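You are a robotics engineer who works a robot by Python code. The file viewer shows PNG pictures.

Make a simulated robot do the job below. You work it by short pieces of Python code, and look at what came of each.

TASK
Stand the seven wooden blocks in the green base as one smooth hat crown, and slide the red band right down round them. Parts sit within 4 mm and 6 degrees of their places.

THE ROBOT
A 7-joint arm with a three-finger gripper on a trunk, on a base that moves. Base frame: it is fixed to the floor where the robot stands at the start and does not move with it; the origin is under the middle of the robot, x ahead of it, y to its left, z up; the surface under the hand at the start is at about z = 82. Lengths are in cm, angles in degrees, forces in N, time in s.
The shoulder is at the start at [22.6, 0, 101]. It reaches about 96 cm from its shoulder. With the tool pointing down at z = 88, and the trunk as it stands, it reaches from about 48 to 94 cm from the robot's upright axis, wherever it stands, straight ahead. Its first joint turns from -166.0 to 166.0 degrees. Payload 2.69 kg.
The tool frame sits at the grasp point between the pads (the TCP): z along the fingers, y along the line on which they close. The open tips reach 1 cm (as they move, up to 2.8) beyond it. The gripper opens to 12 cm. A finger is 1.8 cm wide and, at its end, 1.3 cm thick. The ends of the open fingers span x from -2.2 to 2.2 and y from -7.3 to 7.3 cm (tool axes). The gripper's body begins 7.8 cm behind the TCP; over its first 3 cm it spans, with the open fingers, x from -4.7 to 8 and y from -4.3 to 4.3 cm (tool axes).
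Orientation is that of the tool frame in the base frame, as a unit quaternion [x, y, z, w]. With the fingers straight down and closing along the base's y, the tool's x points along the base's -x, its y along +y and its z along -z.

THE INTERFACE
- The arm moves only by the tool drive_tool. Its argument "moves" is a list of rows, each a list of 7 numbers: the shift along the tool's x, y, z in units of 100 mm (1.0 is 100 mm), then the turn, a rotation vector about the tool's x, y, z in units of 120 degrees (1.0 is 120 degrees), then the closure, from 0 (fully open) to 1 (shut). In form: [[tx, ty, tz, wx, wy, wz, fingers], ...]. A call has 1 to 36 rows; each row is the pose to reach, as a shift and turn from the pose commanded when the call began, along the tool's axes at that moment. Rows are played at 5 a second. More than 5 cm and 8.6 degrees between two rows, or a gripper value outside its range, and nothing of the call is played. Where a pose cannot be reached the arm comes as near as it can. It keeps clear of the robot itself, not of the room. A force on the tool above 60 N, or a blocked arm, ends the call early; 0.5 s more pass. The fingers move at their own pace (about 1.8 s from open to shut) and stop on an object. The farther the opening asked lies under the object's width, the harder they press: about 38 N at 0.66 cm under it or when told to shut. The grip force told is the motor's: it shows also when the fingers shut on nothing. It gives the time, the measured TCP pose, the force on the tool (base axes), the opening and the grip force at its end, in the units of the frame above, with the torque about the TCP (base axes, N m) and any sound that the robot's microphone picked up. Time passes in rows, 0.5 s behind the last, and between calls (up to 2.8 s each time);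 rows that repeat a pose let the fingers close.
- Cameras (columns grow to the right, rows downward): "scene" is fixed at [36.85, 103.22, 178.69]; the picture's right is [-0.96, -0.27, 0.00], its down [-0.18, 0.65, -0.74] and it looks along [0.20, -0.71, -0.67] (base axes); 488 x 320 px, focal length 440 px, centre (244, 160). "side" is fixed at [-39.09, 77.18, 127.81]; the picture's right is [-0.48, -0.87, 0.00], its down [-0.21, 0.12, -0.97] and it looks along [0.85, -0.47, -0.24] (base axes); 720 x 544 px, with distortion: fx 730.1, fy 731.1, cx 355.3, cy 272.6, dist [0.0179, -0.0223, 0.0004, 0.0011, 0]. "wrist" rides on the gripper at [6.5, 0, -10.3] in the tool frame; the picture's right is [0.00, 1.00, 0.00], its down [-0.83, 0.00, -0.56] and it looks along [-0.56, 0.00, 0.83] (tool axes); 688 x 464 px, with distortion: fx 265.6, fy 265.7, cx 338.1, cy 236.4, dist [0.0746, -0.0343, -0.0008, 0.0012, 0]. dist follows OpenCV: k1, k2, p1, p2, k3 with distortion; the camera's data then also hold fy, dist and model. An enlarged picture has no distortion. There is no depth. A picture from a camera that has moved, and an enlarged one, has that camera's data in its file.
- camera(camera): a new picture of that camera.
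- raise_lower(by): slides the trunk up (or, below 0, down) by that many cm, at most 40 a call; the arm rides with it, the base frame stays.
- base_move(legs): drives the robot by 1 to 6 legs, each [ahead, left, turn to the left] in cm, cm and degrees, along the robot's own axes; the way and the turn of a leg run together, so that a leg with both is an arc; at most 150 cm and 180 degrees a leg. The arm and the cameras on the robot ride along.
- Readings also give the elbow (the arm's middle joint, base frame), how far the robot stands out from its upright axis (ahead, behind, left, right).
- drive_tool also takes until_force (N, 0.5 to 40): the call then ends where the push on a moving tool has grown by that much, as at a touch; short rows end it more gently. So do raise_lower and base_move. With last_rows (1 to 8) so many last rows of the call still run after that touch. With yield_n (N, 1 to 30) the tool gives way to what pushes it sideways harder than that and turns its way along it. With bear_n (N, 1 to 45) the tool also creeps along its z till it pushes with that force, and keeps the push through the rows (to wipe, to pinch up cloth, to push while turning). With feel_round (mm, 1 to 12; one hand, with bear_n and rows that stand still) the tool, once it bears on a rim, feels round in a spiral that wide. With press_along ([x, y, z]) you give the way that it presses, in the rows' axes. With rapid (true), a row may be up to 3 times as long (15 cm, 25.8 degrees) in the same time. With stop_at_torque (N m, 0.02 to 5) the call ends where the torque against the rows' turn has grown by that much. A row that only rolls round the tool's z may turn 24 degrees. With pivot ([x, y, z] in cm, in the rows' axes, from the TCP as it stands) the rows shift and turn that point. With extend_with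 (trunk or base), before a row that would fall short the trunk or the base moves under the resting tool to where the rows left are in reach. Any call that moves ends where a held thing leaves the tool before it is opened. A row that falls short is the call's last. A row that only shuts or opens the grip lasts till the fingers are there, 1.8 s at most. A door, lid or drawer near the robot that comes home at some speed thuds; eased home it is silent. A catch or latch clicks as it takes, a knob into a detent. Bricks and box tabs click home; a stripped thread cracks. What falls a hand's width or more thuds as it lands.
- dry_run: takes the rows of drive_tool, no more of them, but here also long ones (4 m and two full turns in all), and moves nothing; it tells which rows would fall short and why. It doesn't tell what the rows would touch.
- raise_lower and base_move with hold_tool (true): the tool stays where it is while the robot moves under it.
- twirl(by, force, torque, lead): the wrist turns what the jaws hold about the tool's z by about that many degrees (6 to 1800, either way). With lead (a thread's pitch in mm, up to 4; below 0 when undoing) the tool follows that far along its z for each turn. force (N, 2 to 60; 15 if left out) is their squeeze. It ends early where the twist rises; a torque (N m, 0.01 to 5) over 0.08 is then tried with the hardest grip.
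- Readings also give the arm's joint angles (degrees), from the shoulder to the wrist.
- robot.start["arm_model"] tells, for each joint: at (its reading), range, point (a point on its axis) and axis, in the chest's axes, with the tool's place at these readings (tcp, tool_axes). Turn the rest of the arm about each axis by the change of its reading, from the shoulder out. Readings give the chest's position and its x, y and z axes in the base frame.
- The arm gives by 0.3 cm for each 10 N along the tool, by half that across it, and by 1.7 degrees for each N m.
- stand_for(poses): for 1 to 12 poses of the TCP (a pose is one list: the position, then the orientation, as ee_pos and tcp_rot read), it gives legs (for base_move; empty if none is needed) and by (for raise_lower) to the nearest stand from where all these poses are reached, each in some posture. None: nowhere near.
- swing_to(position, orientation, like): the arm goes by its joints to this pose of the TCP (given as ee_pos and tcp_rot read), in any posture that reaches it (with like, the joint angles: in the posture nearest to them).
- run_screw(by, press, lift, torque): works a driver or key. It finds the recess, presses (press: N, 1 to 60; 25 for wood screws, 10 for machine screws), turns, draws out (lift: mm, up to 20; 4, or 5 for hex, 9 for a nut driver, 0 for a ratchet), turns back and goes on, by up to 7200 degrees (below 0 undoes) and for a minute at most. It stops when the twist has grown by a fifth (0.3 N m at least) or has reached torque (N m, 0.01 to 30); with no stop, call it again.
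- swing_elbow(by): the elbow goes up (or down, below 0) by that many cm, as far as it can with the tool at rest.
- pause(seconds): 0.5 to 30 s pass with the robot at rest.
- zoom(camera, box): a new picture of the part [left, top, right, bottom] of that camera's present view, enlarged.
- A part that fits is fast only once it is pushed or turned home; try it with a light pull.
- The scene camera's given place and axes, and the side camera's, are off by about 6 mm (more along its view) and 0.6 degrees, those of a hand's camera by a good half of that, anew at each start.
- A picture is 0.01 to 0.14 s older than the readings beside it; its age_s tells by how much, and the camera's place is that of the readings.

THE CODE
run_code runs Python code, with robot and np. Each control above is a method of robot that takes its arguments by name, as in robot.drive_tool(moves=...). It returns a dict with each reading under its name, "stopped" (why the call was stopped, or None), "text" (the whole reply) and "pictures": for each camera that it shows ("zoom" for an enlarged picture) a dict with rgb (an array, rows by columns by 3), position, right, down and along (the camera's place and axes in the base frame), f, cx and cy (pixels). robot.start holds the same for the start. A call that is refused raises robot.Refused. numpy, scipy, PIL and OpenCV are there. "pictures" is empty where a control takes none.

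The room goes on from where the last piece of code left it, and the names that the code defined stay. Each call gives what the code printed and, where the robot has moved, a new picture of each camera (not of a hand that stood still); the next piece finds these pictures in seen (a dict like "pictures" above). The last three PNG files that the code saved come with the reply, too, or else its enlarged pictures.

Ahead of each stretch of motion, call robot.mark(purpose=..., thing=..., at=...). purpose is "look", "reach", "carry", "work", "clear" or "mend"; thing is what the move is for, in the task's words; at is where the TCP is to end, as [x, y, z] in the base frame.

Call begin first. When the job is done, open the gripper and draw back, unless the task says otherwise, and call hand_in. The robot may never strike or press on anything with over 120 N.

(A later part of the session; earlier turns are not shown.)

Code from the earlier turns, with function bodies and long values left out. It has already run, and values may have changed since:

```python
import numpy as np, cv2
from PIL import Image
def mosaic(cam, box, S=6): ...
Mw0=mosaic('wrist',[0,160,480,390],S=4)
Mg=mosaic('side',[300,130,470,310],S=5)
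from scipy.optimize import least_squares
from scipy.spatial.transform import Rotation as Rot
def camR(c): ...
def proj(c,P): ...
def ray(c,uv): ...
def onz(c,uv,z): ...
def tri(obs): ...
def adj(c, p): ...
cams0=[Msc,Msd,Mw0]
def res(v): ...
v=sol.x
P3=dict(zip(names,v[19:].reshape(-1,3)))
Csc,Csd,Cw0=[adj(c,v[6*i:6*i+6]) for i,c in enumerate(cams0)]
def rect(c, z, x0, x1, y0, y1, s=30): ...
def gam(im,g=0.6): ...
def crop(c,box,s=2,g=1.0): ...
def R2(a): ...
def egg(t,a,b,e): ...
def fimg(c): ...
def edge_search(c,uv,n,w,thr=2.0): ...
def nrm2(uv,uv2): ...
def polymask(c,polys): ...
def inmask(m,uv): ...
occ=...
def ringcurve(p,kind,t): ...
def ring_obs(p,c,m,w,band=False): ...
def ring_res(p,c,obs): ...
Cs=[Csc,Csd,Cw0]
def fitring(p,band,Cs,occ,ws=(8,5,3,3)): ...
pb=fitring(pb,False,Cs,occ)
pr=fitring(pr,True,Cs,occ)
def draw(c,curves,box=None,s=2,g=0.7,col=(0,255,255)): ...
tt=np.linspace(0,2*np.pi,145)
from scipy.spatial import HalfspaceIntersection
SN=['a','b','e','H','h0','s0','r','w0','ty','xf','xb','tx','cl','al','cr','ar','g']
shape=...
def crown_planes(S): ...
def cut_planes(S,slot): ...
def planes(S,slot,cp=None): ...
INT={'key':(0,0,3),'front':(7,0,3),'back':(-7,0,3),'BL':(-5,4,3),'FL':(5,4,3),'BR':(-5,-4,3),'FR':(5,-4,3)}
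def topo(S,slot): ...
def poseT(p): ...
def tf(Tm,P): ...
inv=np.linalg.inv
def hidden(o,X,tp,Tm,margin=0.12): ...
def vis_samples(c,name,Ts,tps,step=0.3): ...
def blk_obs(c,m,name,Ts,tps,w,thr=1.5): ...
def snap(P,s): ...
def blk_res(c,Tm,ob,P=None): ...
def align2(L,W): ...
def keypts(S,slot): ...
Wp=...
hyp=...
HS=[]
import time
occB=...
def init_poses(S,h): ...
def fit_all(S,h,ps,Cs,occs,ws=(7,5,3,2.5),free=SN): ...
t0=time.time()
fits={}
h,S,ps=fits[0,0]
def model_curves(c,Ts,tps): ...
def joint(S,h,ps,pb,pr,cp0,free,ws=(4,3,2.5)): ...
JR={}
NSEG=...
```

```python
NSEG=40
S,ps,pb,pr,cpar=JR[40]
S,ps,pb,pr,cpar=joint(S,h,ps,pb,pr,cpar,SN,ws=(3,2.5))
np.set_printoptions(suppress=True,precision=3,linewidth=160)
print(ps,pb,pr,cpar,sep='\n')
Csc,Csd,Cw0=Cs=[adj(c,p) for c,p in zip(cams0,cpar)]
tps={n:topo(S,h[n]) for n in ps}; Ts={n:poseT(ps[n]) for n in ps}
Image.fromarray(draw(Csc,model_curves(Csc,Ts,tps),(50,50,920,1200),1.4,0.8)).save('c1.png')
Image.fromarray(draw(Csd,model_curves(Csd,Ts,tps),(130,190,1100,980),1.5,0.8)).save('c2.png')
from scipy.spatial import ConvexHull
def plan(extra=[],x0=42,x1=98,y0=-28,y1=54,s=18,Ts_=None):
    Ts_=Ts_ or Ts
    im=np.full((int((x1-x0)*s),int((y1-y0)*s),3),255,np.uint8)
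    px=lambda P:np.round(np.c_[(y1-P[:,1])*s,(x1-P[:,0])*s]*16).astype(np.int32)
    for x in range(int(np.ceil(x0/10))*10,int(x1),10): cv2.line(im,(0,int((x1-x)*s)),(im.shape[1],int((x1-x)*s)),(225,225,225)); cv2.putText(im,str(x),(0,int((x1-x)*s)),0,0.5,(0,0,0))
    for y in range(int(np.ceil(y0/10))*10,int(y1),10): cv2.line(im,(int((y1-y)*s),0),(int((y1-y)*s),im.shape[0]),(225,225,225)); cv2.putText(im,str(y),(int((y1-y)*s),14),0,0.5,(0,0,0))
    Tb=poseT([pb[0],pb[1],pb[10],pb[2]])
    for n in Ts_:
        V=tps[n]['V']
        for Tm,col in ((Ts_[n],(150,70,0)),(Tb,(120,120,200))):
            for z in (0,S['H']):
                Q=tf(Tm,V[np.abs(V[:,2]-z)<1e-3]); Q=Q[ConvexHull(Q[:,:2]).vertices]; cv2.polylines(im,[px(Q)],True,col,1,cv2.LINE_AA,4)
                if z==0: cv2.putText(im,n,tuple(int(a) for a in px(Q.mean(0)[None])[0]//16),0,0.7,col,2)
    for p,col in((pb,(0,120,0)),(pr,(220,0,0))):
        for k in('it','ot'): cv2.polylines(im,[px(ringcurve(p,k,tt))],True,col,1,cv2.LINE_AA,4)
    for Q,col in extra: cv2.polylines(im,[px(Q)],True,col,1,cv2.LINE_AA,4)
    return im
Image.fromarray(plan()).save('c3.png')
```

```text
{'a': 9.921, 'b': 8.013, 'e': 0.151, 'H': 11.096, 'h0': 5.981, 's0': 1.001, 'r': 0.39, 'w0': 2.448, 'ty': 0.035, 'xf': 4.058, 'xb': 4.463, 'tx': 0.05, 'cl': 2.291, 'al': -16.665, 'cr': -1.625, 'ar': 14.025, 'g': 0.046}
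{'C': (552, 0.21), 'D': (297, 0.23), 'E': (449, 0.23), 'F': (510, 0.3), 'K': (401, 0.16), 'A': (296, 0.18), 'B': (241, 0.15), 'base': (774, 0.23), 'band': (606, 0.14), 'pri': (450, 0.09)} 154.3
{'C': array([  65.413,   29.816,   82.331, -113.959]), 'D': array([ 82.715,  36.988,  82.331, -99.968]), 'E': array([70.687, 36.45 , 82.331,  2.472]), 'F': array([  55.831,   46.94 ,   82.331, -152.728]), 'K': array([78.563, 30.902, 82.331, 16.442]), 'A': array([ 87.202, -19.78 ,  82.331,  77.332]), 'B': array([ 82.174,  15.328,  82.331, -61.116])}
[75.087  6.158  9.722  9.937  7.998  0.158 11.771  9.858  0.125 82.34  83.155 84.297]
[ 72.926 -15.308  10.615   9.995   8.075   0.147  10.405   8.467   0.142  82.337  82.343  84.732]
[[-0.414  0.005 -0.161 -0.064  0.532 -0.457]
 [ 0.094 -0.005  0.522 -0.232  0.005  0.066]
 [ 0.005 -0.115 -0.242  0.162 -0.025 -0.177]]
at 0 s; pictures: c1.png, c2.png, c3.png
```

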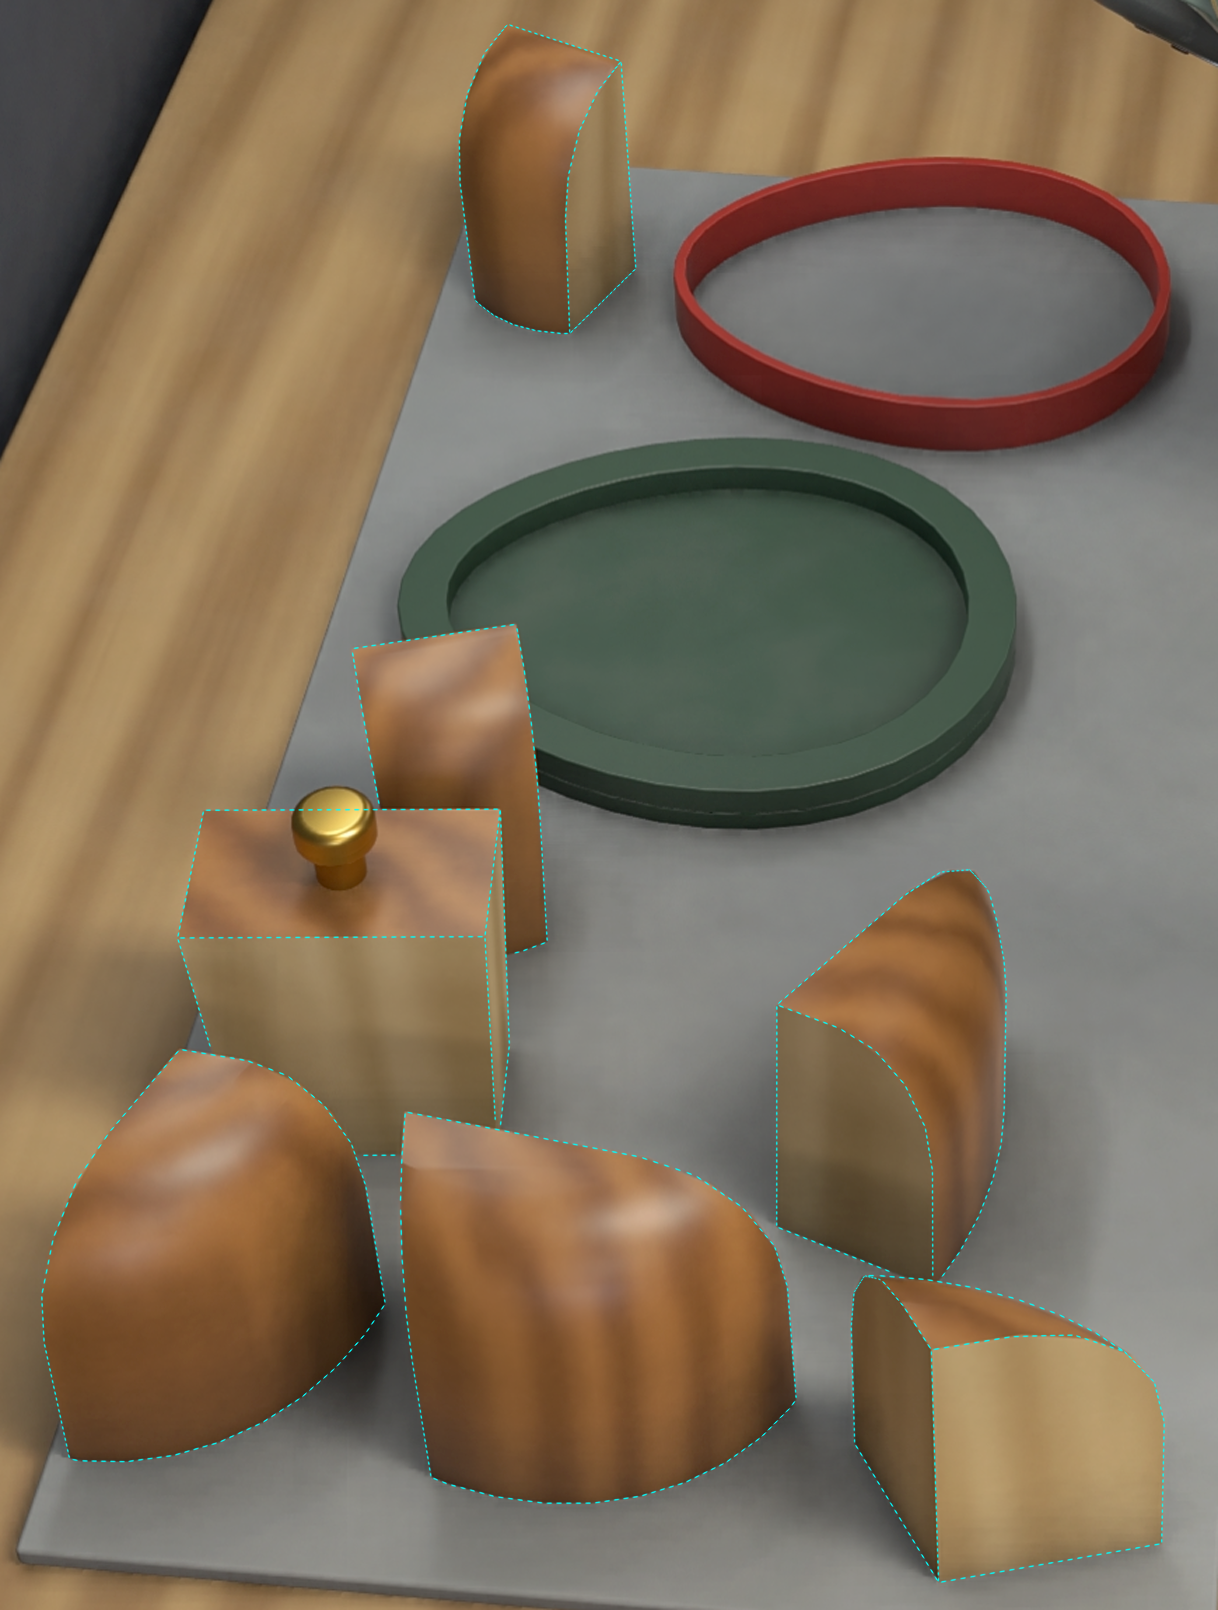

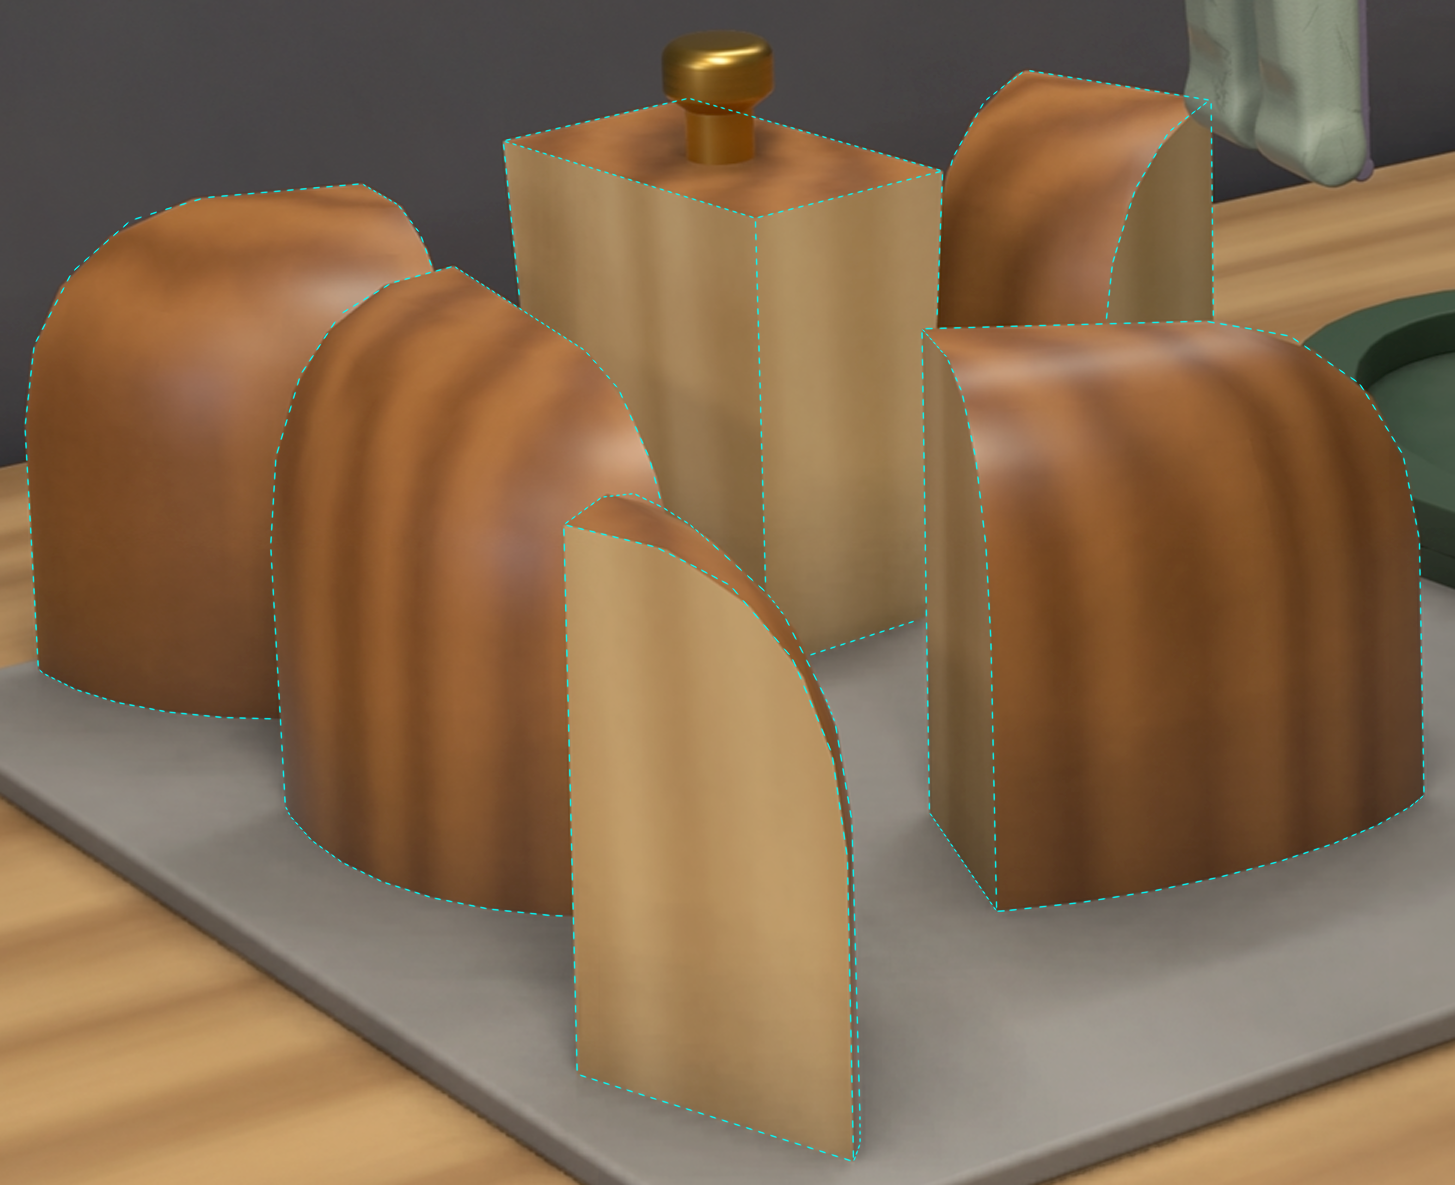

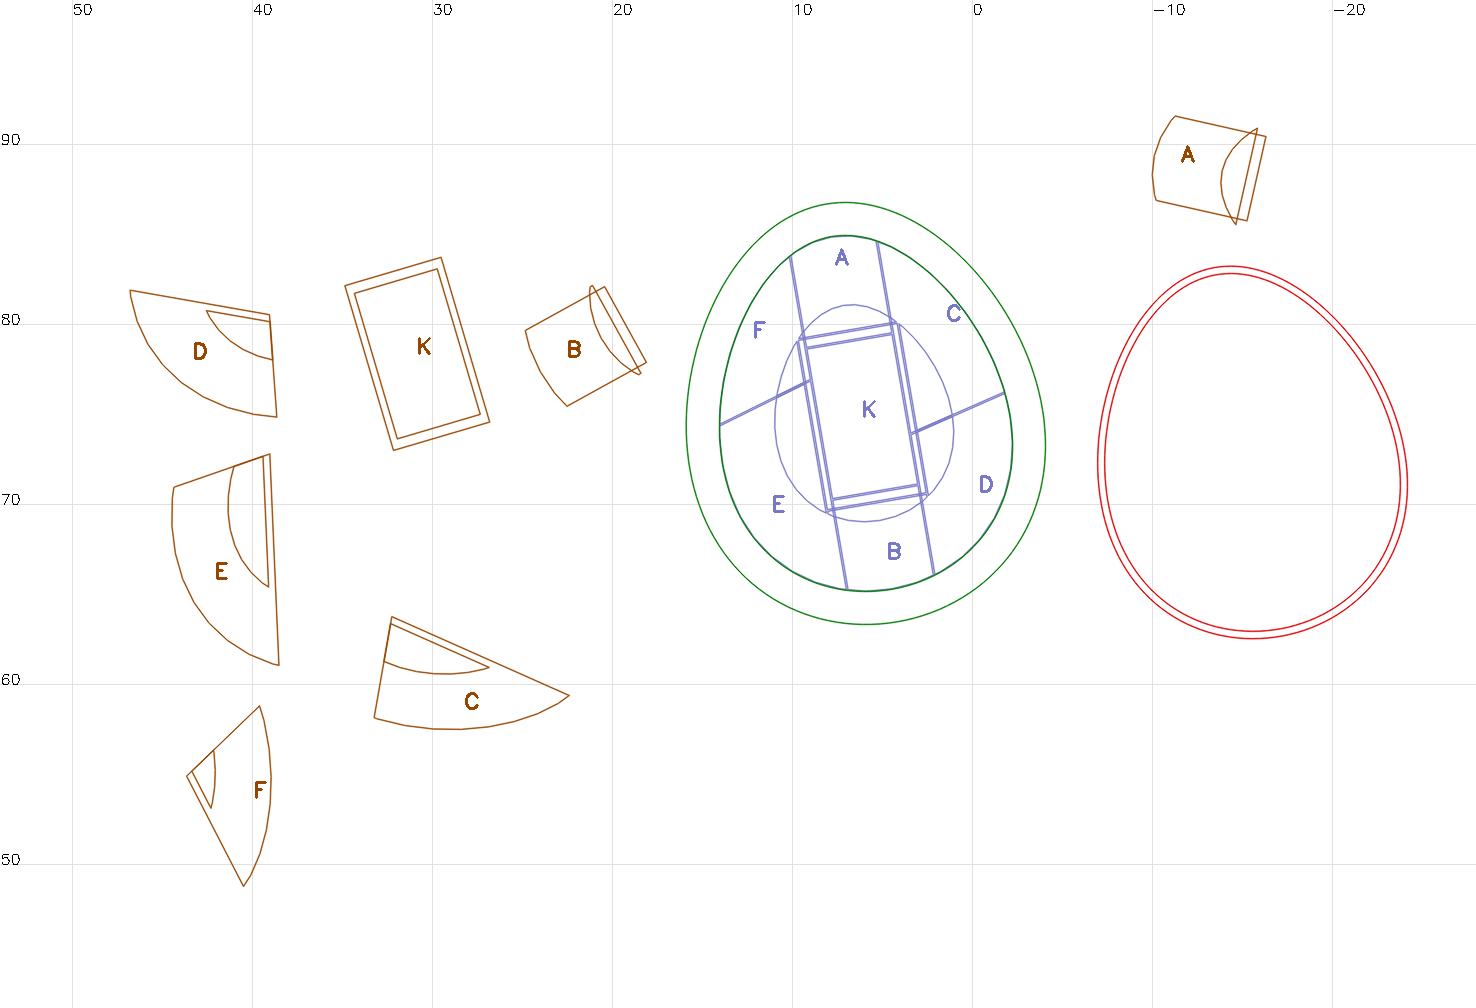

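```python
h2,S2_,ps2=fits[0,1]
ps2={n:ps[n].copy() for n in ps}
for n,d in(('A',1),('B',-1)):
    p=ps[n]; xx=(S['xf']+S['xb'])*d+d*1.1; ps2[n]=np.r_[p[:2]+R2(p[3])@[xx,0],p[2],p[3]+180]
_=joint(dict(S,xf=4.24,xb=4.3),h2,ps2,pb,pr,cpar,SN,ws=(7,5,3,2.5))
# knob: silhouette of neck in both views
def knob_obs(c,Tm,kx,ky,rad,zs,w=5):
    cen=tf(Tm,np.array([[kx,ky,z] for z in zs])); d=cen[0,:2]-c['position'][:2]; d/=np.linalg.norm(d); s=np.array([-d[1],d[0],0]); out=[]
    for sg in (1,-1):
        X=cen+sg*rad*s; uv=proj(c,X); uv2=proj(c,X+0.1*s); n=(uv2-uv); sc=np.linalg.norm(n,axis=1)/0.1; n/=np.linalg.norm(n,axis=1)[:,None]
        e,ok,g=edge_search(c,uv,n,w); out.append(np.median(((e-uv)*n).sum(1)/sc))
    return Tm[:2,:2].T@s[:2],(out[0]+out[1])/2,rad+(out[0]-out[1])/2
for rad,zs in((0.75,np.linspace(11.2,11.5,4)),(1.25,np.linspace(12.9,13.3,4))):
    o=[knob_obs(c,Ts['K'],-0.2,0,rad,zs,7) for c in (Csc,Csd)]
    print(np.linalg.solve([a[0] for a in o],[a[1] for a in o])+[-0.2,0],[a[2] for a in o])
print(tf(inv(Ts['K']),tri([(Csc,(287,629)),(Csd,(608,219))])))
Image.fromarray(np.hstack([crop(Csc,(165,600,425,740),5,0.8)])).save('c1.png')
Image.fromarray(crop(Csd,(450,200,780,360),5,0.8)).save('c2.png')
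Image.fromarray(cv2.resize(robot.start['pictures']['side']['rgb'],None,fx=2,fy=2,interpolation=cv2.INTER_CUBIC)).save('c3.png')
```

```text
{'a': 9.936, 'b': 8.033, 'e': 0.151, 'H': 11.099, 'h0': 5.973, 's0': 1.001, 'r': 0.387, 'w0': 2.465, 'ty': 0.034, 'xf': 4.604, 'xb': 3.907, 'tx': 0.052, 'cl': 2.29, 'al': -16.679, 'cr': -1.629, 'ar': 14.041, 'g': 0.054}
{'C': (547, 0.21), 'D': (296, 0.23), 'E': (450, 0.22), 'F': (504, 0.29), 'K': (246, 0.18), 'A': (44, 0.7), 'B': (35, 0.77), 'base': (773, 0.23), 'band': (606, 0.14), 'pri': (450, 0.09)} 153.1
[-0.186 -0.023] [np.float64(0.8001827761677034), np.float64(0.7926935554286401)]
[-0.192 -0.005] [np.float64(1.2964218236326708), np.float64(1.2917770024920634)]
[[-0.201 -0.033 13.812]]
at 0 s; pictures: c1.png, c2.png, c3.png
```

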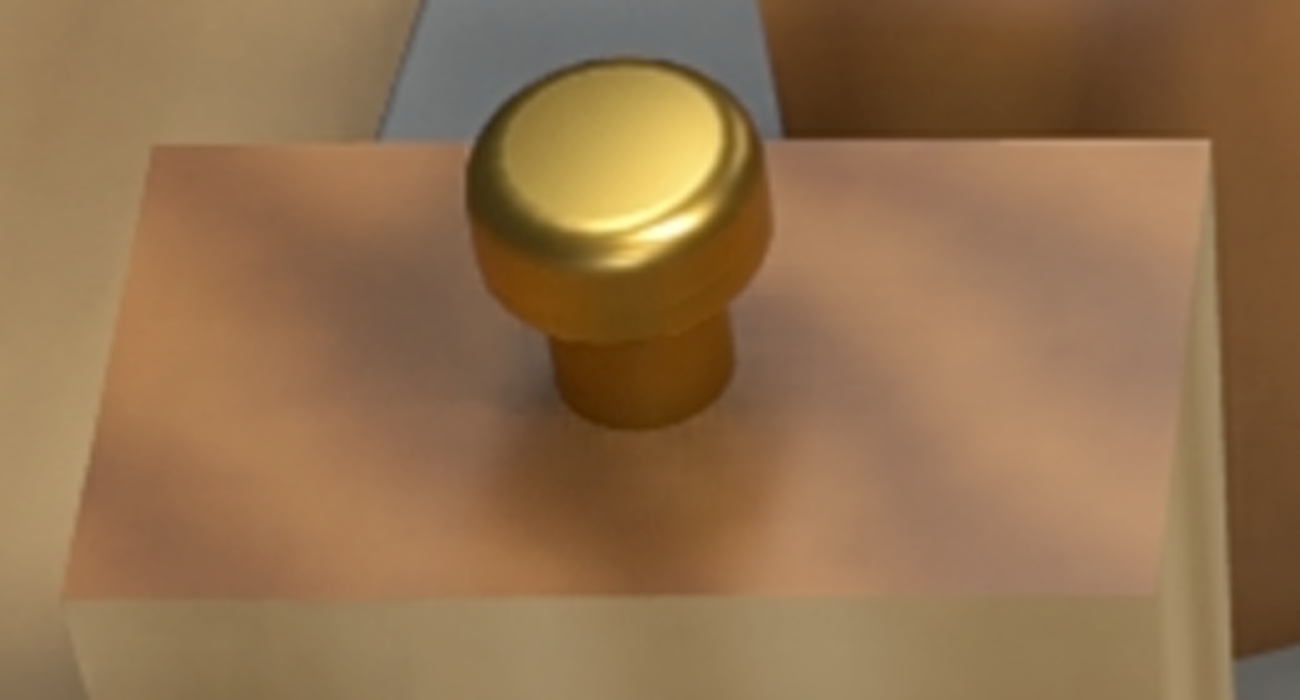

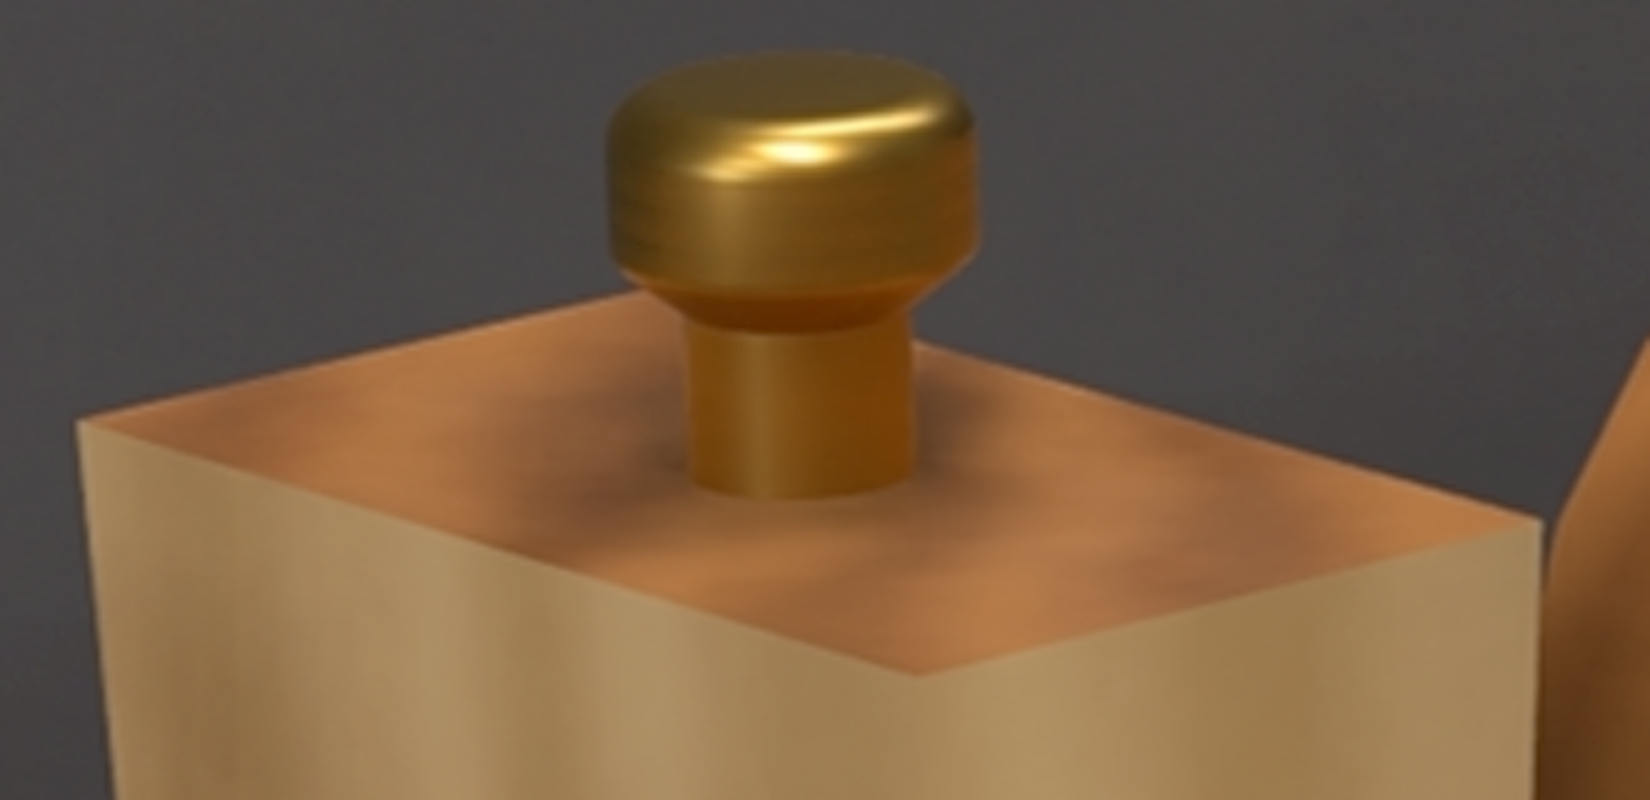

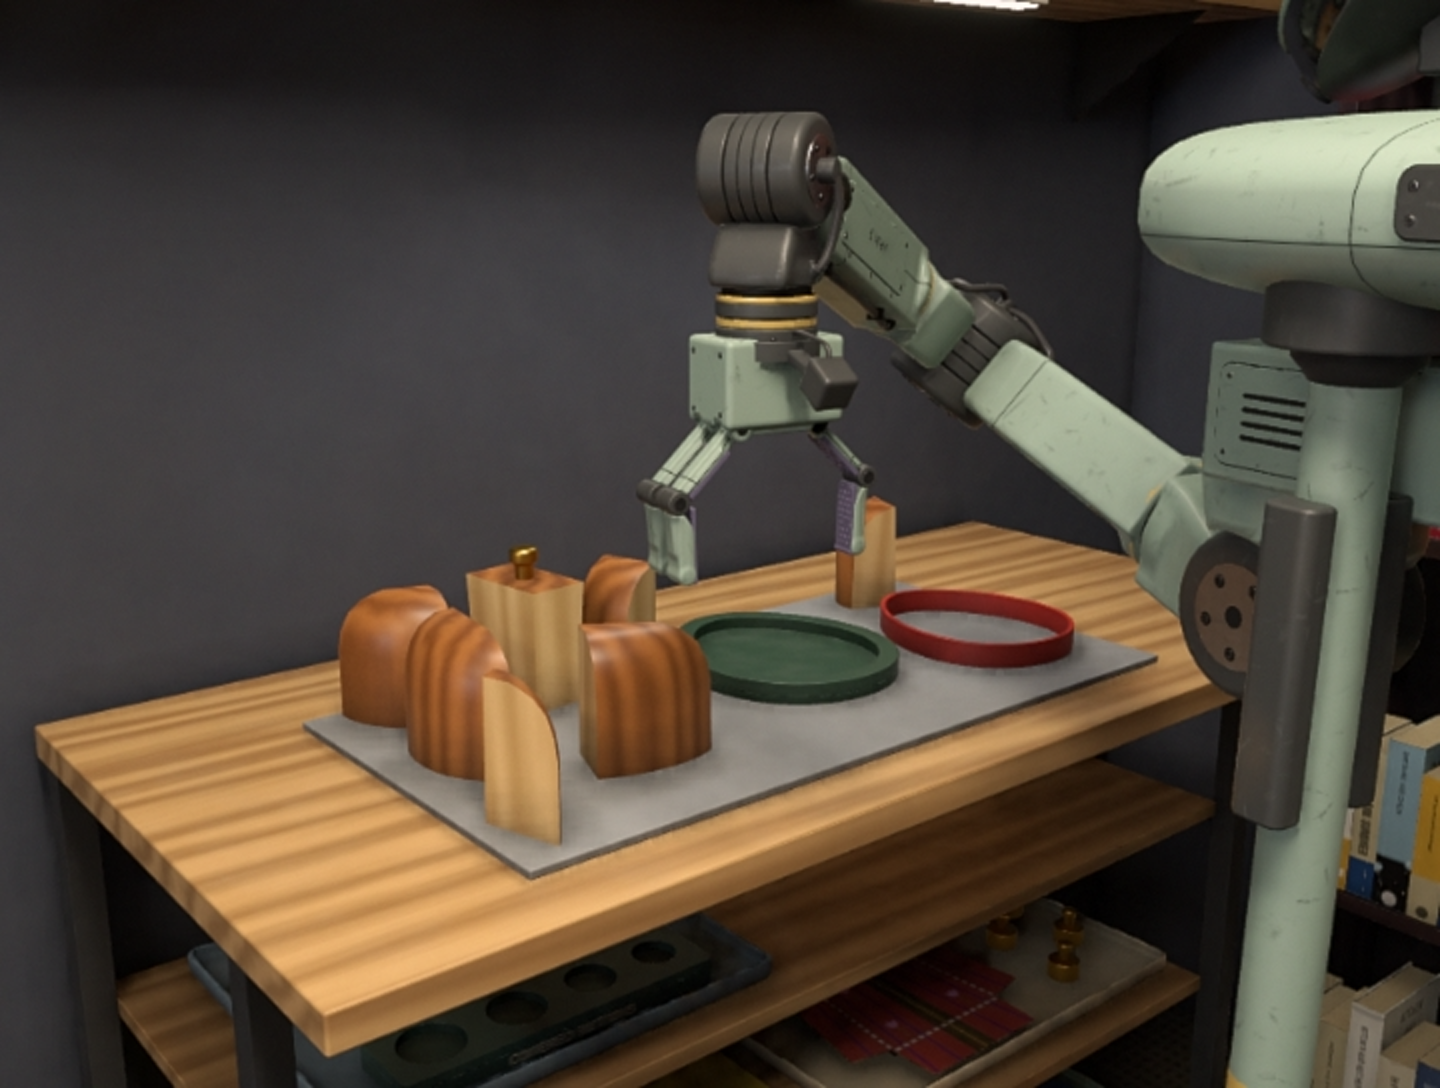

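```python
ps2={n:ps[n].copy() for n in ps}
for n,xx in(('A',4.06-4.3),('B',-4.46+4.24)):
    p=ps[n]; ps2[n]=np.r_[p[:2]+R2(p[3])@[xx,0],p[2],p[3]+180]
_=joint(dict(S,xf=4.24,xb=4.3),h2,ps2,pb,pr,cpar,SN,ws=(7,5,3,2.5))
Mwf=mosaic('wrist',[50,165,630,350],S=3)
Image.fromarray(gam(Mwf['rgb'],0.6)).save('c1.png')
Mgs=mosaic('scene',[285,80,375,225],S=6)
Image.fromarray(crop(Mgs,(0,0,540,870),1.6,0.9)).save('c2.png')
r=robot.dry_run(moves=[[-1.4,1.2,0.7,0,0,0,0.3]])
print(r)
```

```text
{'a': 9.917, 'b': 8.001, 'e': 0.151, 'H': 11.096, 'h0': 6.005, 's0': 1.0, 'r': 0.392, 'w0': 2.443, 'ty': 0.034, 'xf': 4.162, 'xb': 4.343, 'tx': 0.05, 'cl': 2.293, 'al': -16.685, 'cr': -1.621, 'ar': 14.012, 'g': 0.041}
{'C': (553, 0.22), 'D': (297, 0.23), 'E': (452, 0.23), 'F': (512, 0.31), 'K': (394, 0.16), 'A': (276, 0.37), 'B': (217, 0.27), 'base': (773, 0.23), 'band': (606, 0.14), 'pri': (450, 0.1)} 178.1
{'stopped': None, 'text': 'every row is in reach', 'every row is in reach': '', 'pictures': {}}
at 0 s; pictures: scene, wrist, side, c1.png, c2.png
```

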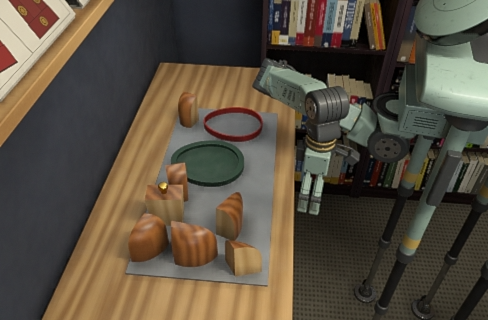

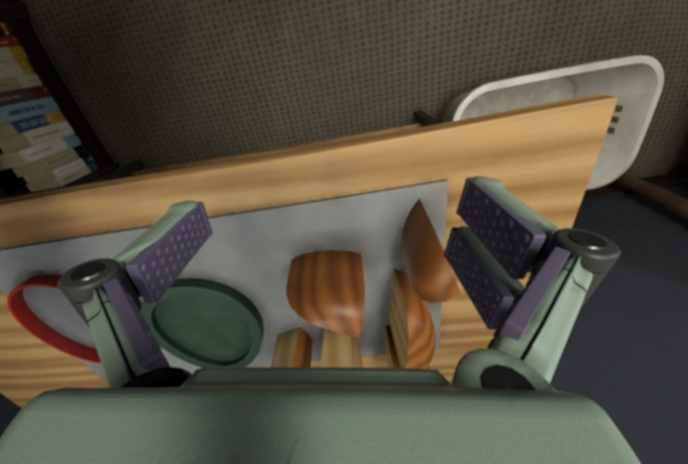

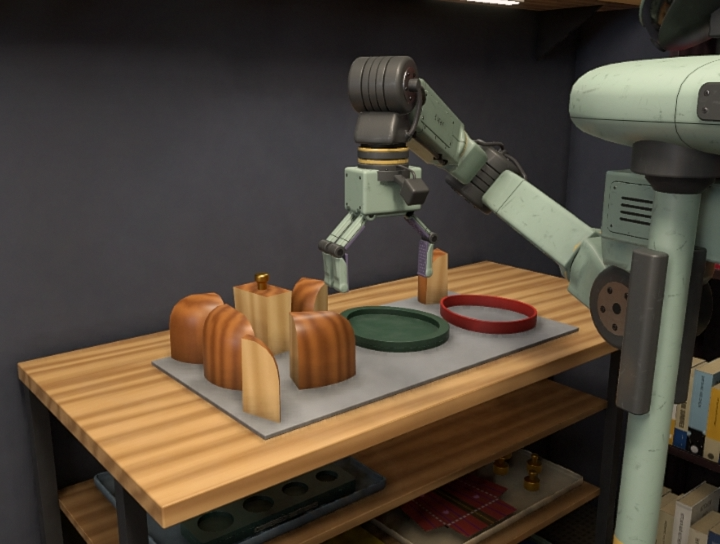

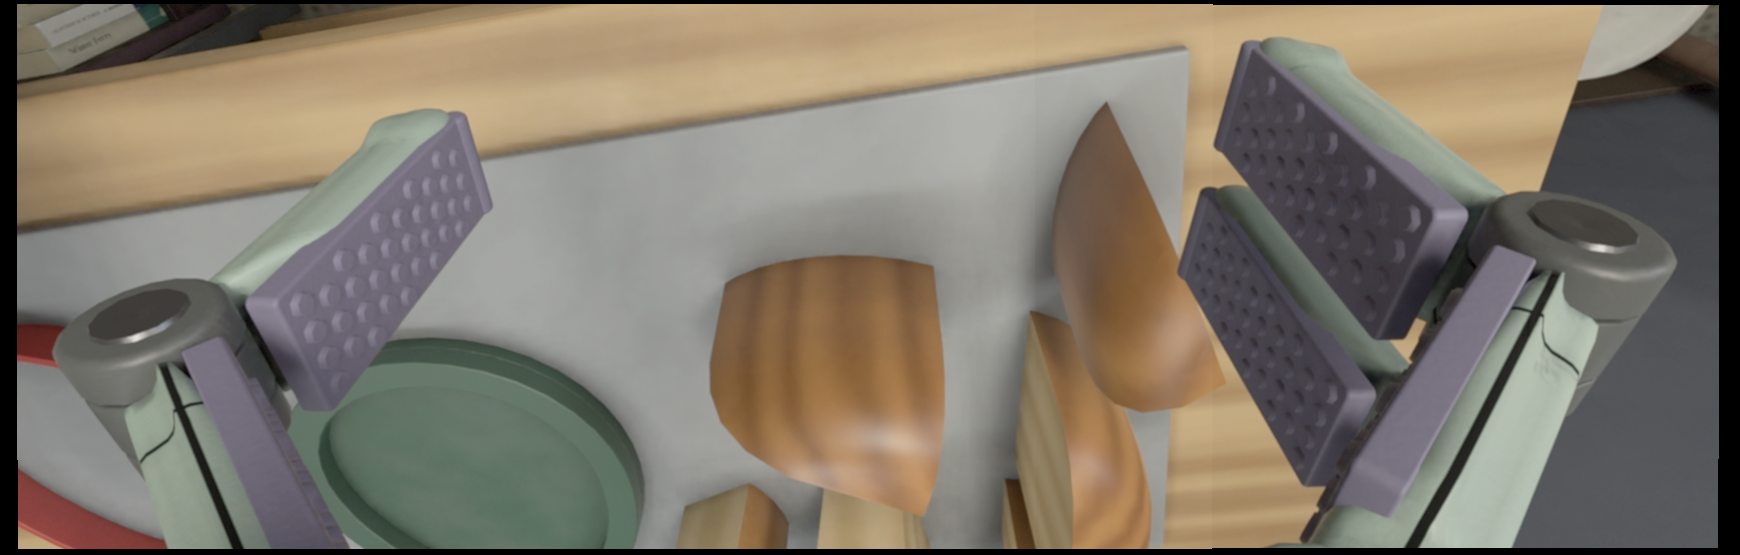

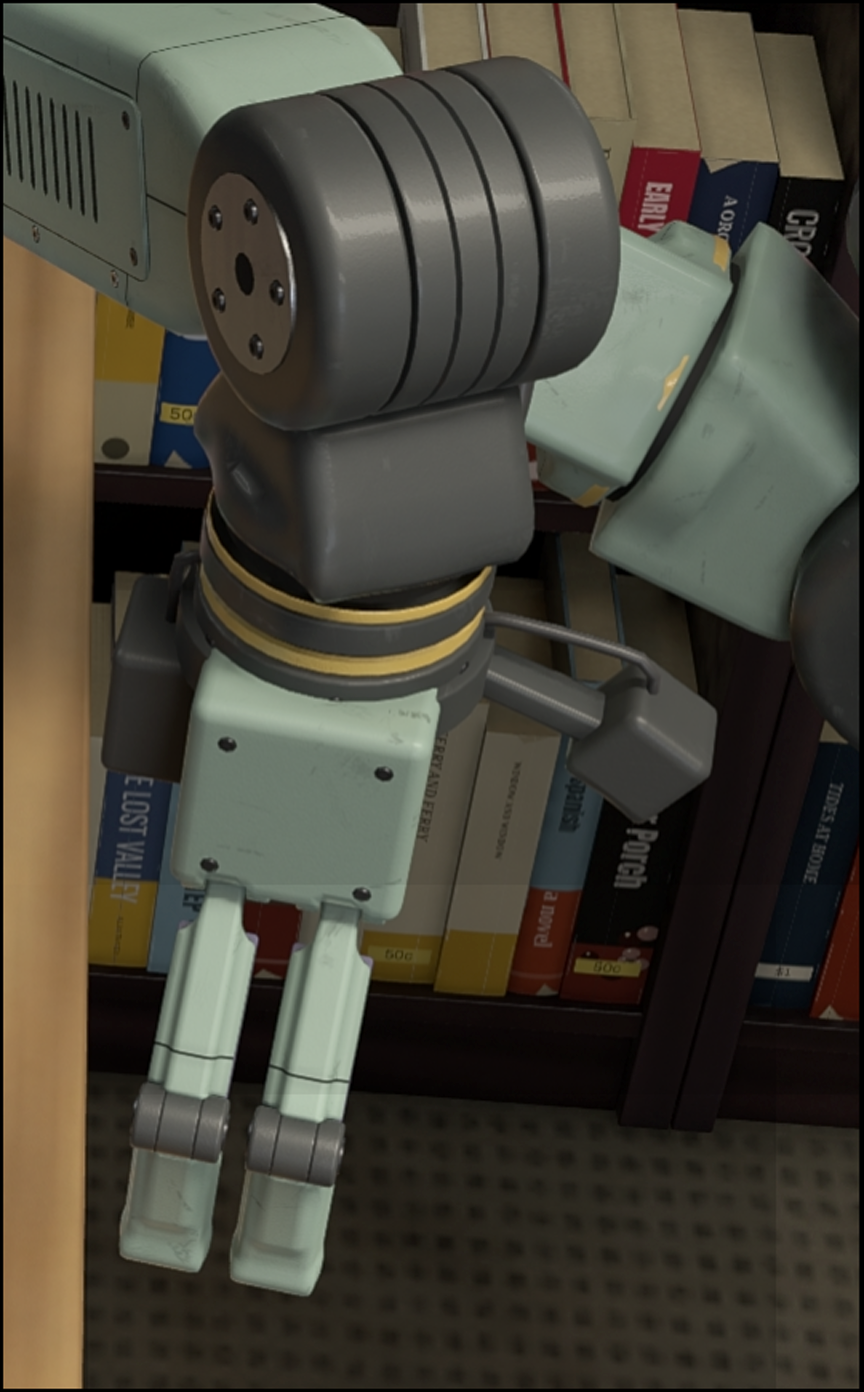

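```python
def toolT(r):
    Tm=np.eye(4); Tm[:3,3]=r['ee_pos']; Tm[:3,:3]=Rot.from_quat(r['tcp_rot']).as_matrix(); return Tm
T0=toolT(robot.start); print(robot.start['ee_pos'],robot.start['tcp_rot'], repr(robot.start['tcp_rot'][0]))
gs,gd,gw=adj(Mgs,cpar[0]),adj(Mg,cpar[1]),adj(Mwf,cpar[2])
scr_sc=(np.array([(227,744),(383,773),(209,864),(362,894)])+0.5)/1.6-0.5; scr_sd=np.array([(233,225),(301,239),(234,369),(301,387)])
for a,b in zip(scr_sc,scr_sd):
    X=tri([(gs,a),(gd,b)]); print(tf(inv(T0),X),proj(gs,X)-a,proj(gd,X)-b)
def onplane(c,uv,Tm,ax,val):
    o=tf(inv(Tm),c['position'])[0]; d=ray(c,uv)@Tm[:3,:3]; return o+d*((val-o[ax])/d[:,ax])[:,None]
print('thumb w',onplane(gw,[(464,113),(493,208),(272,299),(333,408)],T0,1,-6))
print('fing w',onplane(gw,[(1244,42),(1214,147),(1436,210),(1377,337),(1202,189),(1178,274),(1346,392),(1305,484)],T0,1,6))
print('thumb s',onplane(gd,[(586,722),(627,737),(596,549),(634,559)],T0,1,-6))
print('knuckles',onplane(gd,[(200,609),(355,431),(243,808),(238,619),(325,480),(233,598)],T0,0,2.3),onplane(gd,[(671,540)],T0,0,1.0))
print('ring',onplane(gd,[(287,95),(543,95),(287,152),(543,152)],T0@poseT([0,0,0,31]),0,0))
Twc=np.eye(4); Twc[:3,:3]=camR(Mw0).T; Twc[:3,3]=Mw0['position']; print(inv(T0)@Twc)
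```

```text
[40.04, 29.46, 104.65] [0.001, 1.0, 0.0, 0.0] 0.001
[[ -1.69    4.019 -12.643]] [[-0.154  0.316]] [[ 0.338 -0.359]]
[[  1.725   3.99  -12.639]] [[-0.111  0.224]] [[ 0.246 -0.263]]
[[-1.691  4.009 -9.017]] [[-0.101  0.217]] [[ 0.239 -0.245]]
[[ 1.755  4.012 -9.029]] [[ 0.007 -0.015]] [[-0.017  0.018]]
thumb w [[ 1.19  -6.     0.66 ]
 [-0.567 -6.     0.684]
 [ 1.347 -6.    -3.98 ]
 [-0.333 -6.    -3.925]]
fing w [[ 2.187  6.     1.362]
 [ 0.345  6.     1.358]
 [ 2.301  6.    -3.542]
 [ 0.595  6.    -3.578]
 [-0.48   6.     1.357]
 [-2.325  6.     1.343]
 [-0.347  6.    -3.52 ]
 [-2.     6.    -3.575]]
thumb s [[-0.424 -6.     1.13 ]
 [ 1.526 -6.     1.106]
 [-0.116 -6.    -3.667]
 [ 1.658 -6.    -3.717]]
knuckles [[ 2.3    7.119 -3.923]
 [ 2.3    2.799 -7.923]
 [ 2.3    5.954  1.24 ]
 [ 2.3    6.075 -3.56 ]
 [ 2.3    3.642 -6.78 ]
 [ 2.3    6.211 -4.099]] [[ 1.    -7.622 -3.946]]
ring [[  0.      2.994 -15.798]
 [  0.     -3.371 -15.809]
 [  0.      2.995 -14.388]
 [  0.     -3.394 -14.403]]
[[  0.007  -0.832  -0.555   6.49 ]
 [  1.      0.006   0.004   0.117]
 [  0.     -0.555   0.832 -10.24 ]
 [  0.      0.      0.      1.   ]]
at 0 s; pictures: none, as the robot has not moved
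```

```python
FL=np.diag([1.,-1,-1,1])
def TT(q): return poseT(q)@FL
def qof(Tm,phi_near,flip=True):
    R=(Tm@FL if flip else Tm)[:3,:3]; z=R[:,2]; ax=np.cross([0,0,1],z); s=np.linalg.norm(ax)
    rv=ax/s*np.arcsin(min(s,1)) if s>1e-12 else np.zeros(3)
    Rz=Rot.from_rotvec(-rv).as_matrix()@R; phi=np.degrees(np.arctan2(Rz[1,0],Rz[0,0])); phi=phi_near+(phi-phi_near+180)%360-180
    return np.r_[Tm[:3,3],phi,np.degrees(rv[:2])]
def tipz(w): return -7.92+np.sqrt(5.85**2-(w/2+1.37-3.0)**2)+4.98
st=dict(q=np.array([40.0,29.46,104.65,180.,0,0]),w=12.0,r=robot.start)
def rows_of(Q,q0=None):
    Ti=inv(TT(st['q'] if q0 is None else q0)); rows=[]
    for q in Q:
        D=Ti@TT(q[:6]); rv=np.degrees(Rot.from_matrix(D[:3,:3]).as_rotvec())
        rows.append([float(a) for a in np.r_[D[:3,3]/10,rv/120,np.clip(1-q[6]/12,0,1)]])
    return rows
def traj(wps,win=0.6,q0=None,wmax=41.):
    # wps: (q6,width,speed cm/s)
    K=[np.r_[st['q'],st['w']] if q0 is None else q0]; ts=[0]
    for q,w,vv in wps:
        k=np.r_[q,w]; d=k-K[-1]
        ts.append(ts[-1]+max(np.linalg.norm(d[:3])/vv,np.linalg.norm(d[3:6])/wmax,abs(d[6])/6.5,0.02)); K.append(k)
    K=np.array(K); Tt=ts[-1]+win; n=int(np.ceil(Tt/0.2)); out=[]
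    for t in np.arange(1,n+1)*Tt/n:
        u=t-np.linspace(0,win,21); out.append([np.interp(u,ts,K[:,j]).mean() for j in range(7)])
    return np.array(out)
def show(r):
    print({k:r[k] for k in ('stopped','time','ee_pos','ft_force','wrist_torque','gripper_width','gripper_force','joint angles','elbow') if k in r},[ (k,r[k]) for k in r if 'sound' in k or 'mean' in k])
def go(Q,**kw):
    assert len(Q)<=36,len(Q)
    r=robot.drive_tool(moves=rows_of(Q),**kw); st['r']=r; show(r)
    if r['stopped']:
        print(r['text']); i=np.linalg.norm(Q[:,:3]-r['ee_pos'],axis=1).argmin(); st['q']=qof(toolT(r),Q[i,3]); st['w']=Q[i,6]
    else: st['q']=np.array(Q[-1][:6]); st['w']=Q[-1][6]
    print('meas-cmd',qof(toolT(r),st['q'][3])-st['q']); return r
def com(n):
    V=tps[n]['V']; H=ConvexHull(V); c0=V.mean(0); vol=np.array([abs(np.linalg.det(V[s]-c0))/6 for s in H.simplices]); cs=np.array([(V[s].sum(0)+c0)/4 for s in H.simplices])
    return vol.sum(),(vol@cs)/vol.sum()
for n in ps: print(n,com(n))
cp=crown_planes(S); zc=5.6; cor=np.array([S['cl']+S['g']+np.tan(np.radians(S['al']))*(S['ty']*zc+S['g']),S['w0']+S['g']+S['ty']*zc])
vq=egg(np.arange(41)*np.pi/20,S['a'],S['b'],S['e'])
for i in range(5,10):
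    n=cp[i,:2]; t=np.array([n[1],-n[0]]); print(i,np.degrees(np.arctan2(n[1],n[0])).round(1),(-cp[i,3]-n@cor).round(3),((vq[i:i+2]-cor)@t).round(2),((com('F')[1][:2]-cor)@t).round(2))
```

```text
C (np.float64(372.391343671248), array([ 2.883, -4.66 ,  5.01 ]))
D (np.float64(346.56456438467393), array([-4.315, -4.97 ,  4.956]))
E (np.float64(478.6778499798096), array([-3.061,  4.894,  5.042]))
F (np.float64(240.44354170434295), array([4.289, 4.641, 4.868]))
K (np.float64(517.9253136146), array([-0.202, -0.   ,  5.799]))
A (np.float64(277.14503018705824), array([ 6.872, -0.   ,  5.164]))
B (np.float64(260.43876105394077), array([-7.129, -0.   ,  5.144]))
5 54.4 4.693 [2.48 1.03] 0.51
6 60.8 4.551 [1.54 0.02] 0.81
7 66.9 4.523 [ 0.5  -1.06] 1.09
8 73.0 4.611 [-0.57 -2.15] 1.36
9 79.6 4.827 [-1.61 -3.19] 1.64
at 0 s; pictures: none, as the robot has not moved
```

```python
def outer_y(x): 
    return np.interp(x,vq[:21,0][::-1],vq[:21,1][::-1])
ZT=4.4
G={};GW={}
n7=cp[7,:2]; t7=np.array([n7[1],-n7[0]])
c=cor+n7*(0.24+4.52)/2+0.1*t7; GW['F']=4.28; G['F']=np.array([c[0],c[1],ZT+tipz(4.28),-23.1,0,0])
yi=S['w0']+S['g']+S['ty']*ZT
for n,xc,sg in(('E',-2.3,1),('C',1.3,-1),('D',-3.5,-1)):
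    yo=outer_y(np.linspace(xc-0.9,xc+0.9,19)).max(); GW[n]=yo-yi
    G[n]=np.array([xc,sg*(yo+yi)/2,ZT+tipz(GW[n]),0 if sg>0 else 180,0,0])
for n,xi,sg in(('A',S['xf'],1),('B',S['xb'],-1)):
    xi=xi+S['g']+S['tx']*ZT; GW[n]=S['a']-xi; G[n]=np.array([sg*(xi+S['a'])/2,0,ZT+tipz(GW[n]),-90*sg,0,0])
GW['K']=2.6; G['K']=np.array([-0.2,0,S['H']+0.45+tipz(2.6),0,0,0])
def Tbase(): return poseT([pb[0],pb[1],pb[10],pb[2]])
near=dict(F=(184,-13),E=(0,10),C=(66,190),D=(80,190),B=(29,100),A=(-13,-80),K=(16,10))
def qpick(n): return qof(poseT(ps[n])@TT(G[n]),near[n][0])
def qplace(n): return qof(Tbase()@TT(G[n]),near[n][1])
def up(q,dz): q=np.array(q,float); q[2]+=dz; return q
def atz(q,z): q=np.array(q,float); q[2]=z; return q
for n in near: print(n,GW[n].__round__(2),qpick(n),qplace(n))
def dry(qs):
    Q=[];p=st['q']
    for q in qs:
        m=int(np.ceil(max(abs(q[3]-p[3])/100,1e-6)))
        for k in range(1,m+1): Q.append(np.r_[p+(q-p)*k/m,8])
        p=q
    try: print(len(Q),robot.dry_run(moves=rows_of(Q))['text'])
    except robot.Refused as e: print('refused',e)
def seq(ns):
    o=[]
    for n in ns: o+=[up(qpick(n),8),qpick(n),up(qpick(n),12.5),up(qplace(n),12.5),qplace(n),up(qplace(n),8)]
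    return o
dry(seq('FEC')); dry(seq('CD')); dry(seq('DBA')); dry(seq('BAK'))
```

```text
F 4.28 [ 55.12   41.132  89.619 184.172   0.      0.   ] [ 77.516  11.481  90.443 -13.378   0.      0.   ]
E 5.45 [68.157 41.718 89.537  2.472  0.     0.   ] [71.912 11.064 90.362  9.722  0.     0.   ]
C 5.29 [60.049 30.778 89.552 66.041  0.     0.   ] [ 77.262   1.161  90.376 189.722   0.      0.   ]
D 5.37 [78.071 41.358 89.545 80.032  0.     0.   ] [ 72.537   0.313  90.37  189.722   0.      0.   ]
B 5.19 [78.636 21.742 89.561 28.884  0.     0.   ] [67.866  4.921 90.385 99.722  0.     0.   ]
A 5.6 [ 88.764 -12.83   89.523 -12.668   0.      0.   ] [ 82.107   7.361  90.348 -80.278   0.      0.   ]
K 2.6 [78.371 30.846 96.778 16.442  0.     0.   ] [74.889  6.124 97.602  9.722  0.     0.   ]
20 would fall short: row 5, 6, 7, 8 (row 5: joint 6, 7 at its end (1 is at the shoulder); short by 7.9 cm and 109.0 degrees; another posture of the arm reaches the last pose; with extend_with the robot looks for a place from which the rows are in reach)
16 would fall short: row 12 (row 12: the arm is stretched; short by 2.6 cm and 0.0 degrees; another posture of the arm reaches the last pose; with extend_with the robot looks for a place from which the rows are in reach)
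21 would fall short: row 3, 16, 17, 18, 19, 20, 21 (row 3: the arm is stretched; short by 2.7 cm and 0.0 degrees; another posture of the arm reaches the last pose; with extend_with the robot looks for a place from which the rows are in reach)
20 would fall short: row 9, 10, 11, 12, 13, 14, 15 (row 9: joint 7 at its end (1 is at the shoulder); short by 6.8 cm and 149.0 degrees; another posture of the arm reaches the last pose; with extend_with the robot looks for a place from which the rows are in reach)
at 0 s; pictures: scene, wrist, side
```

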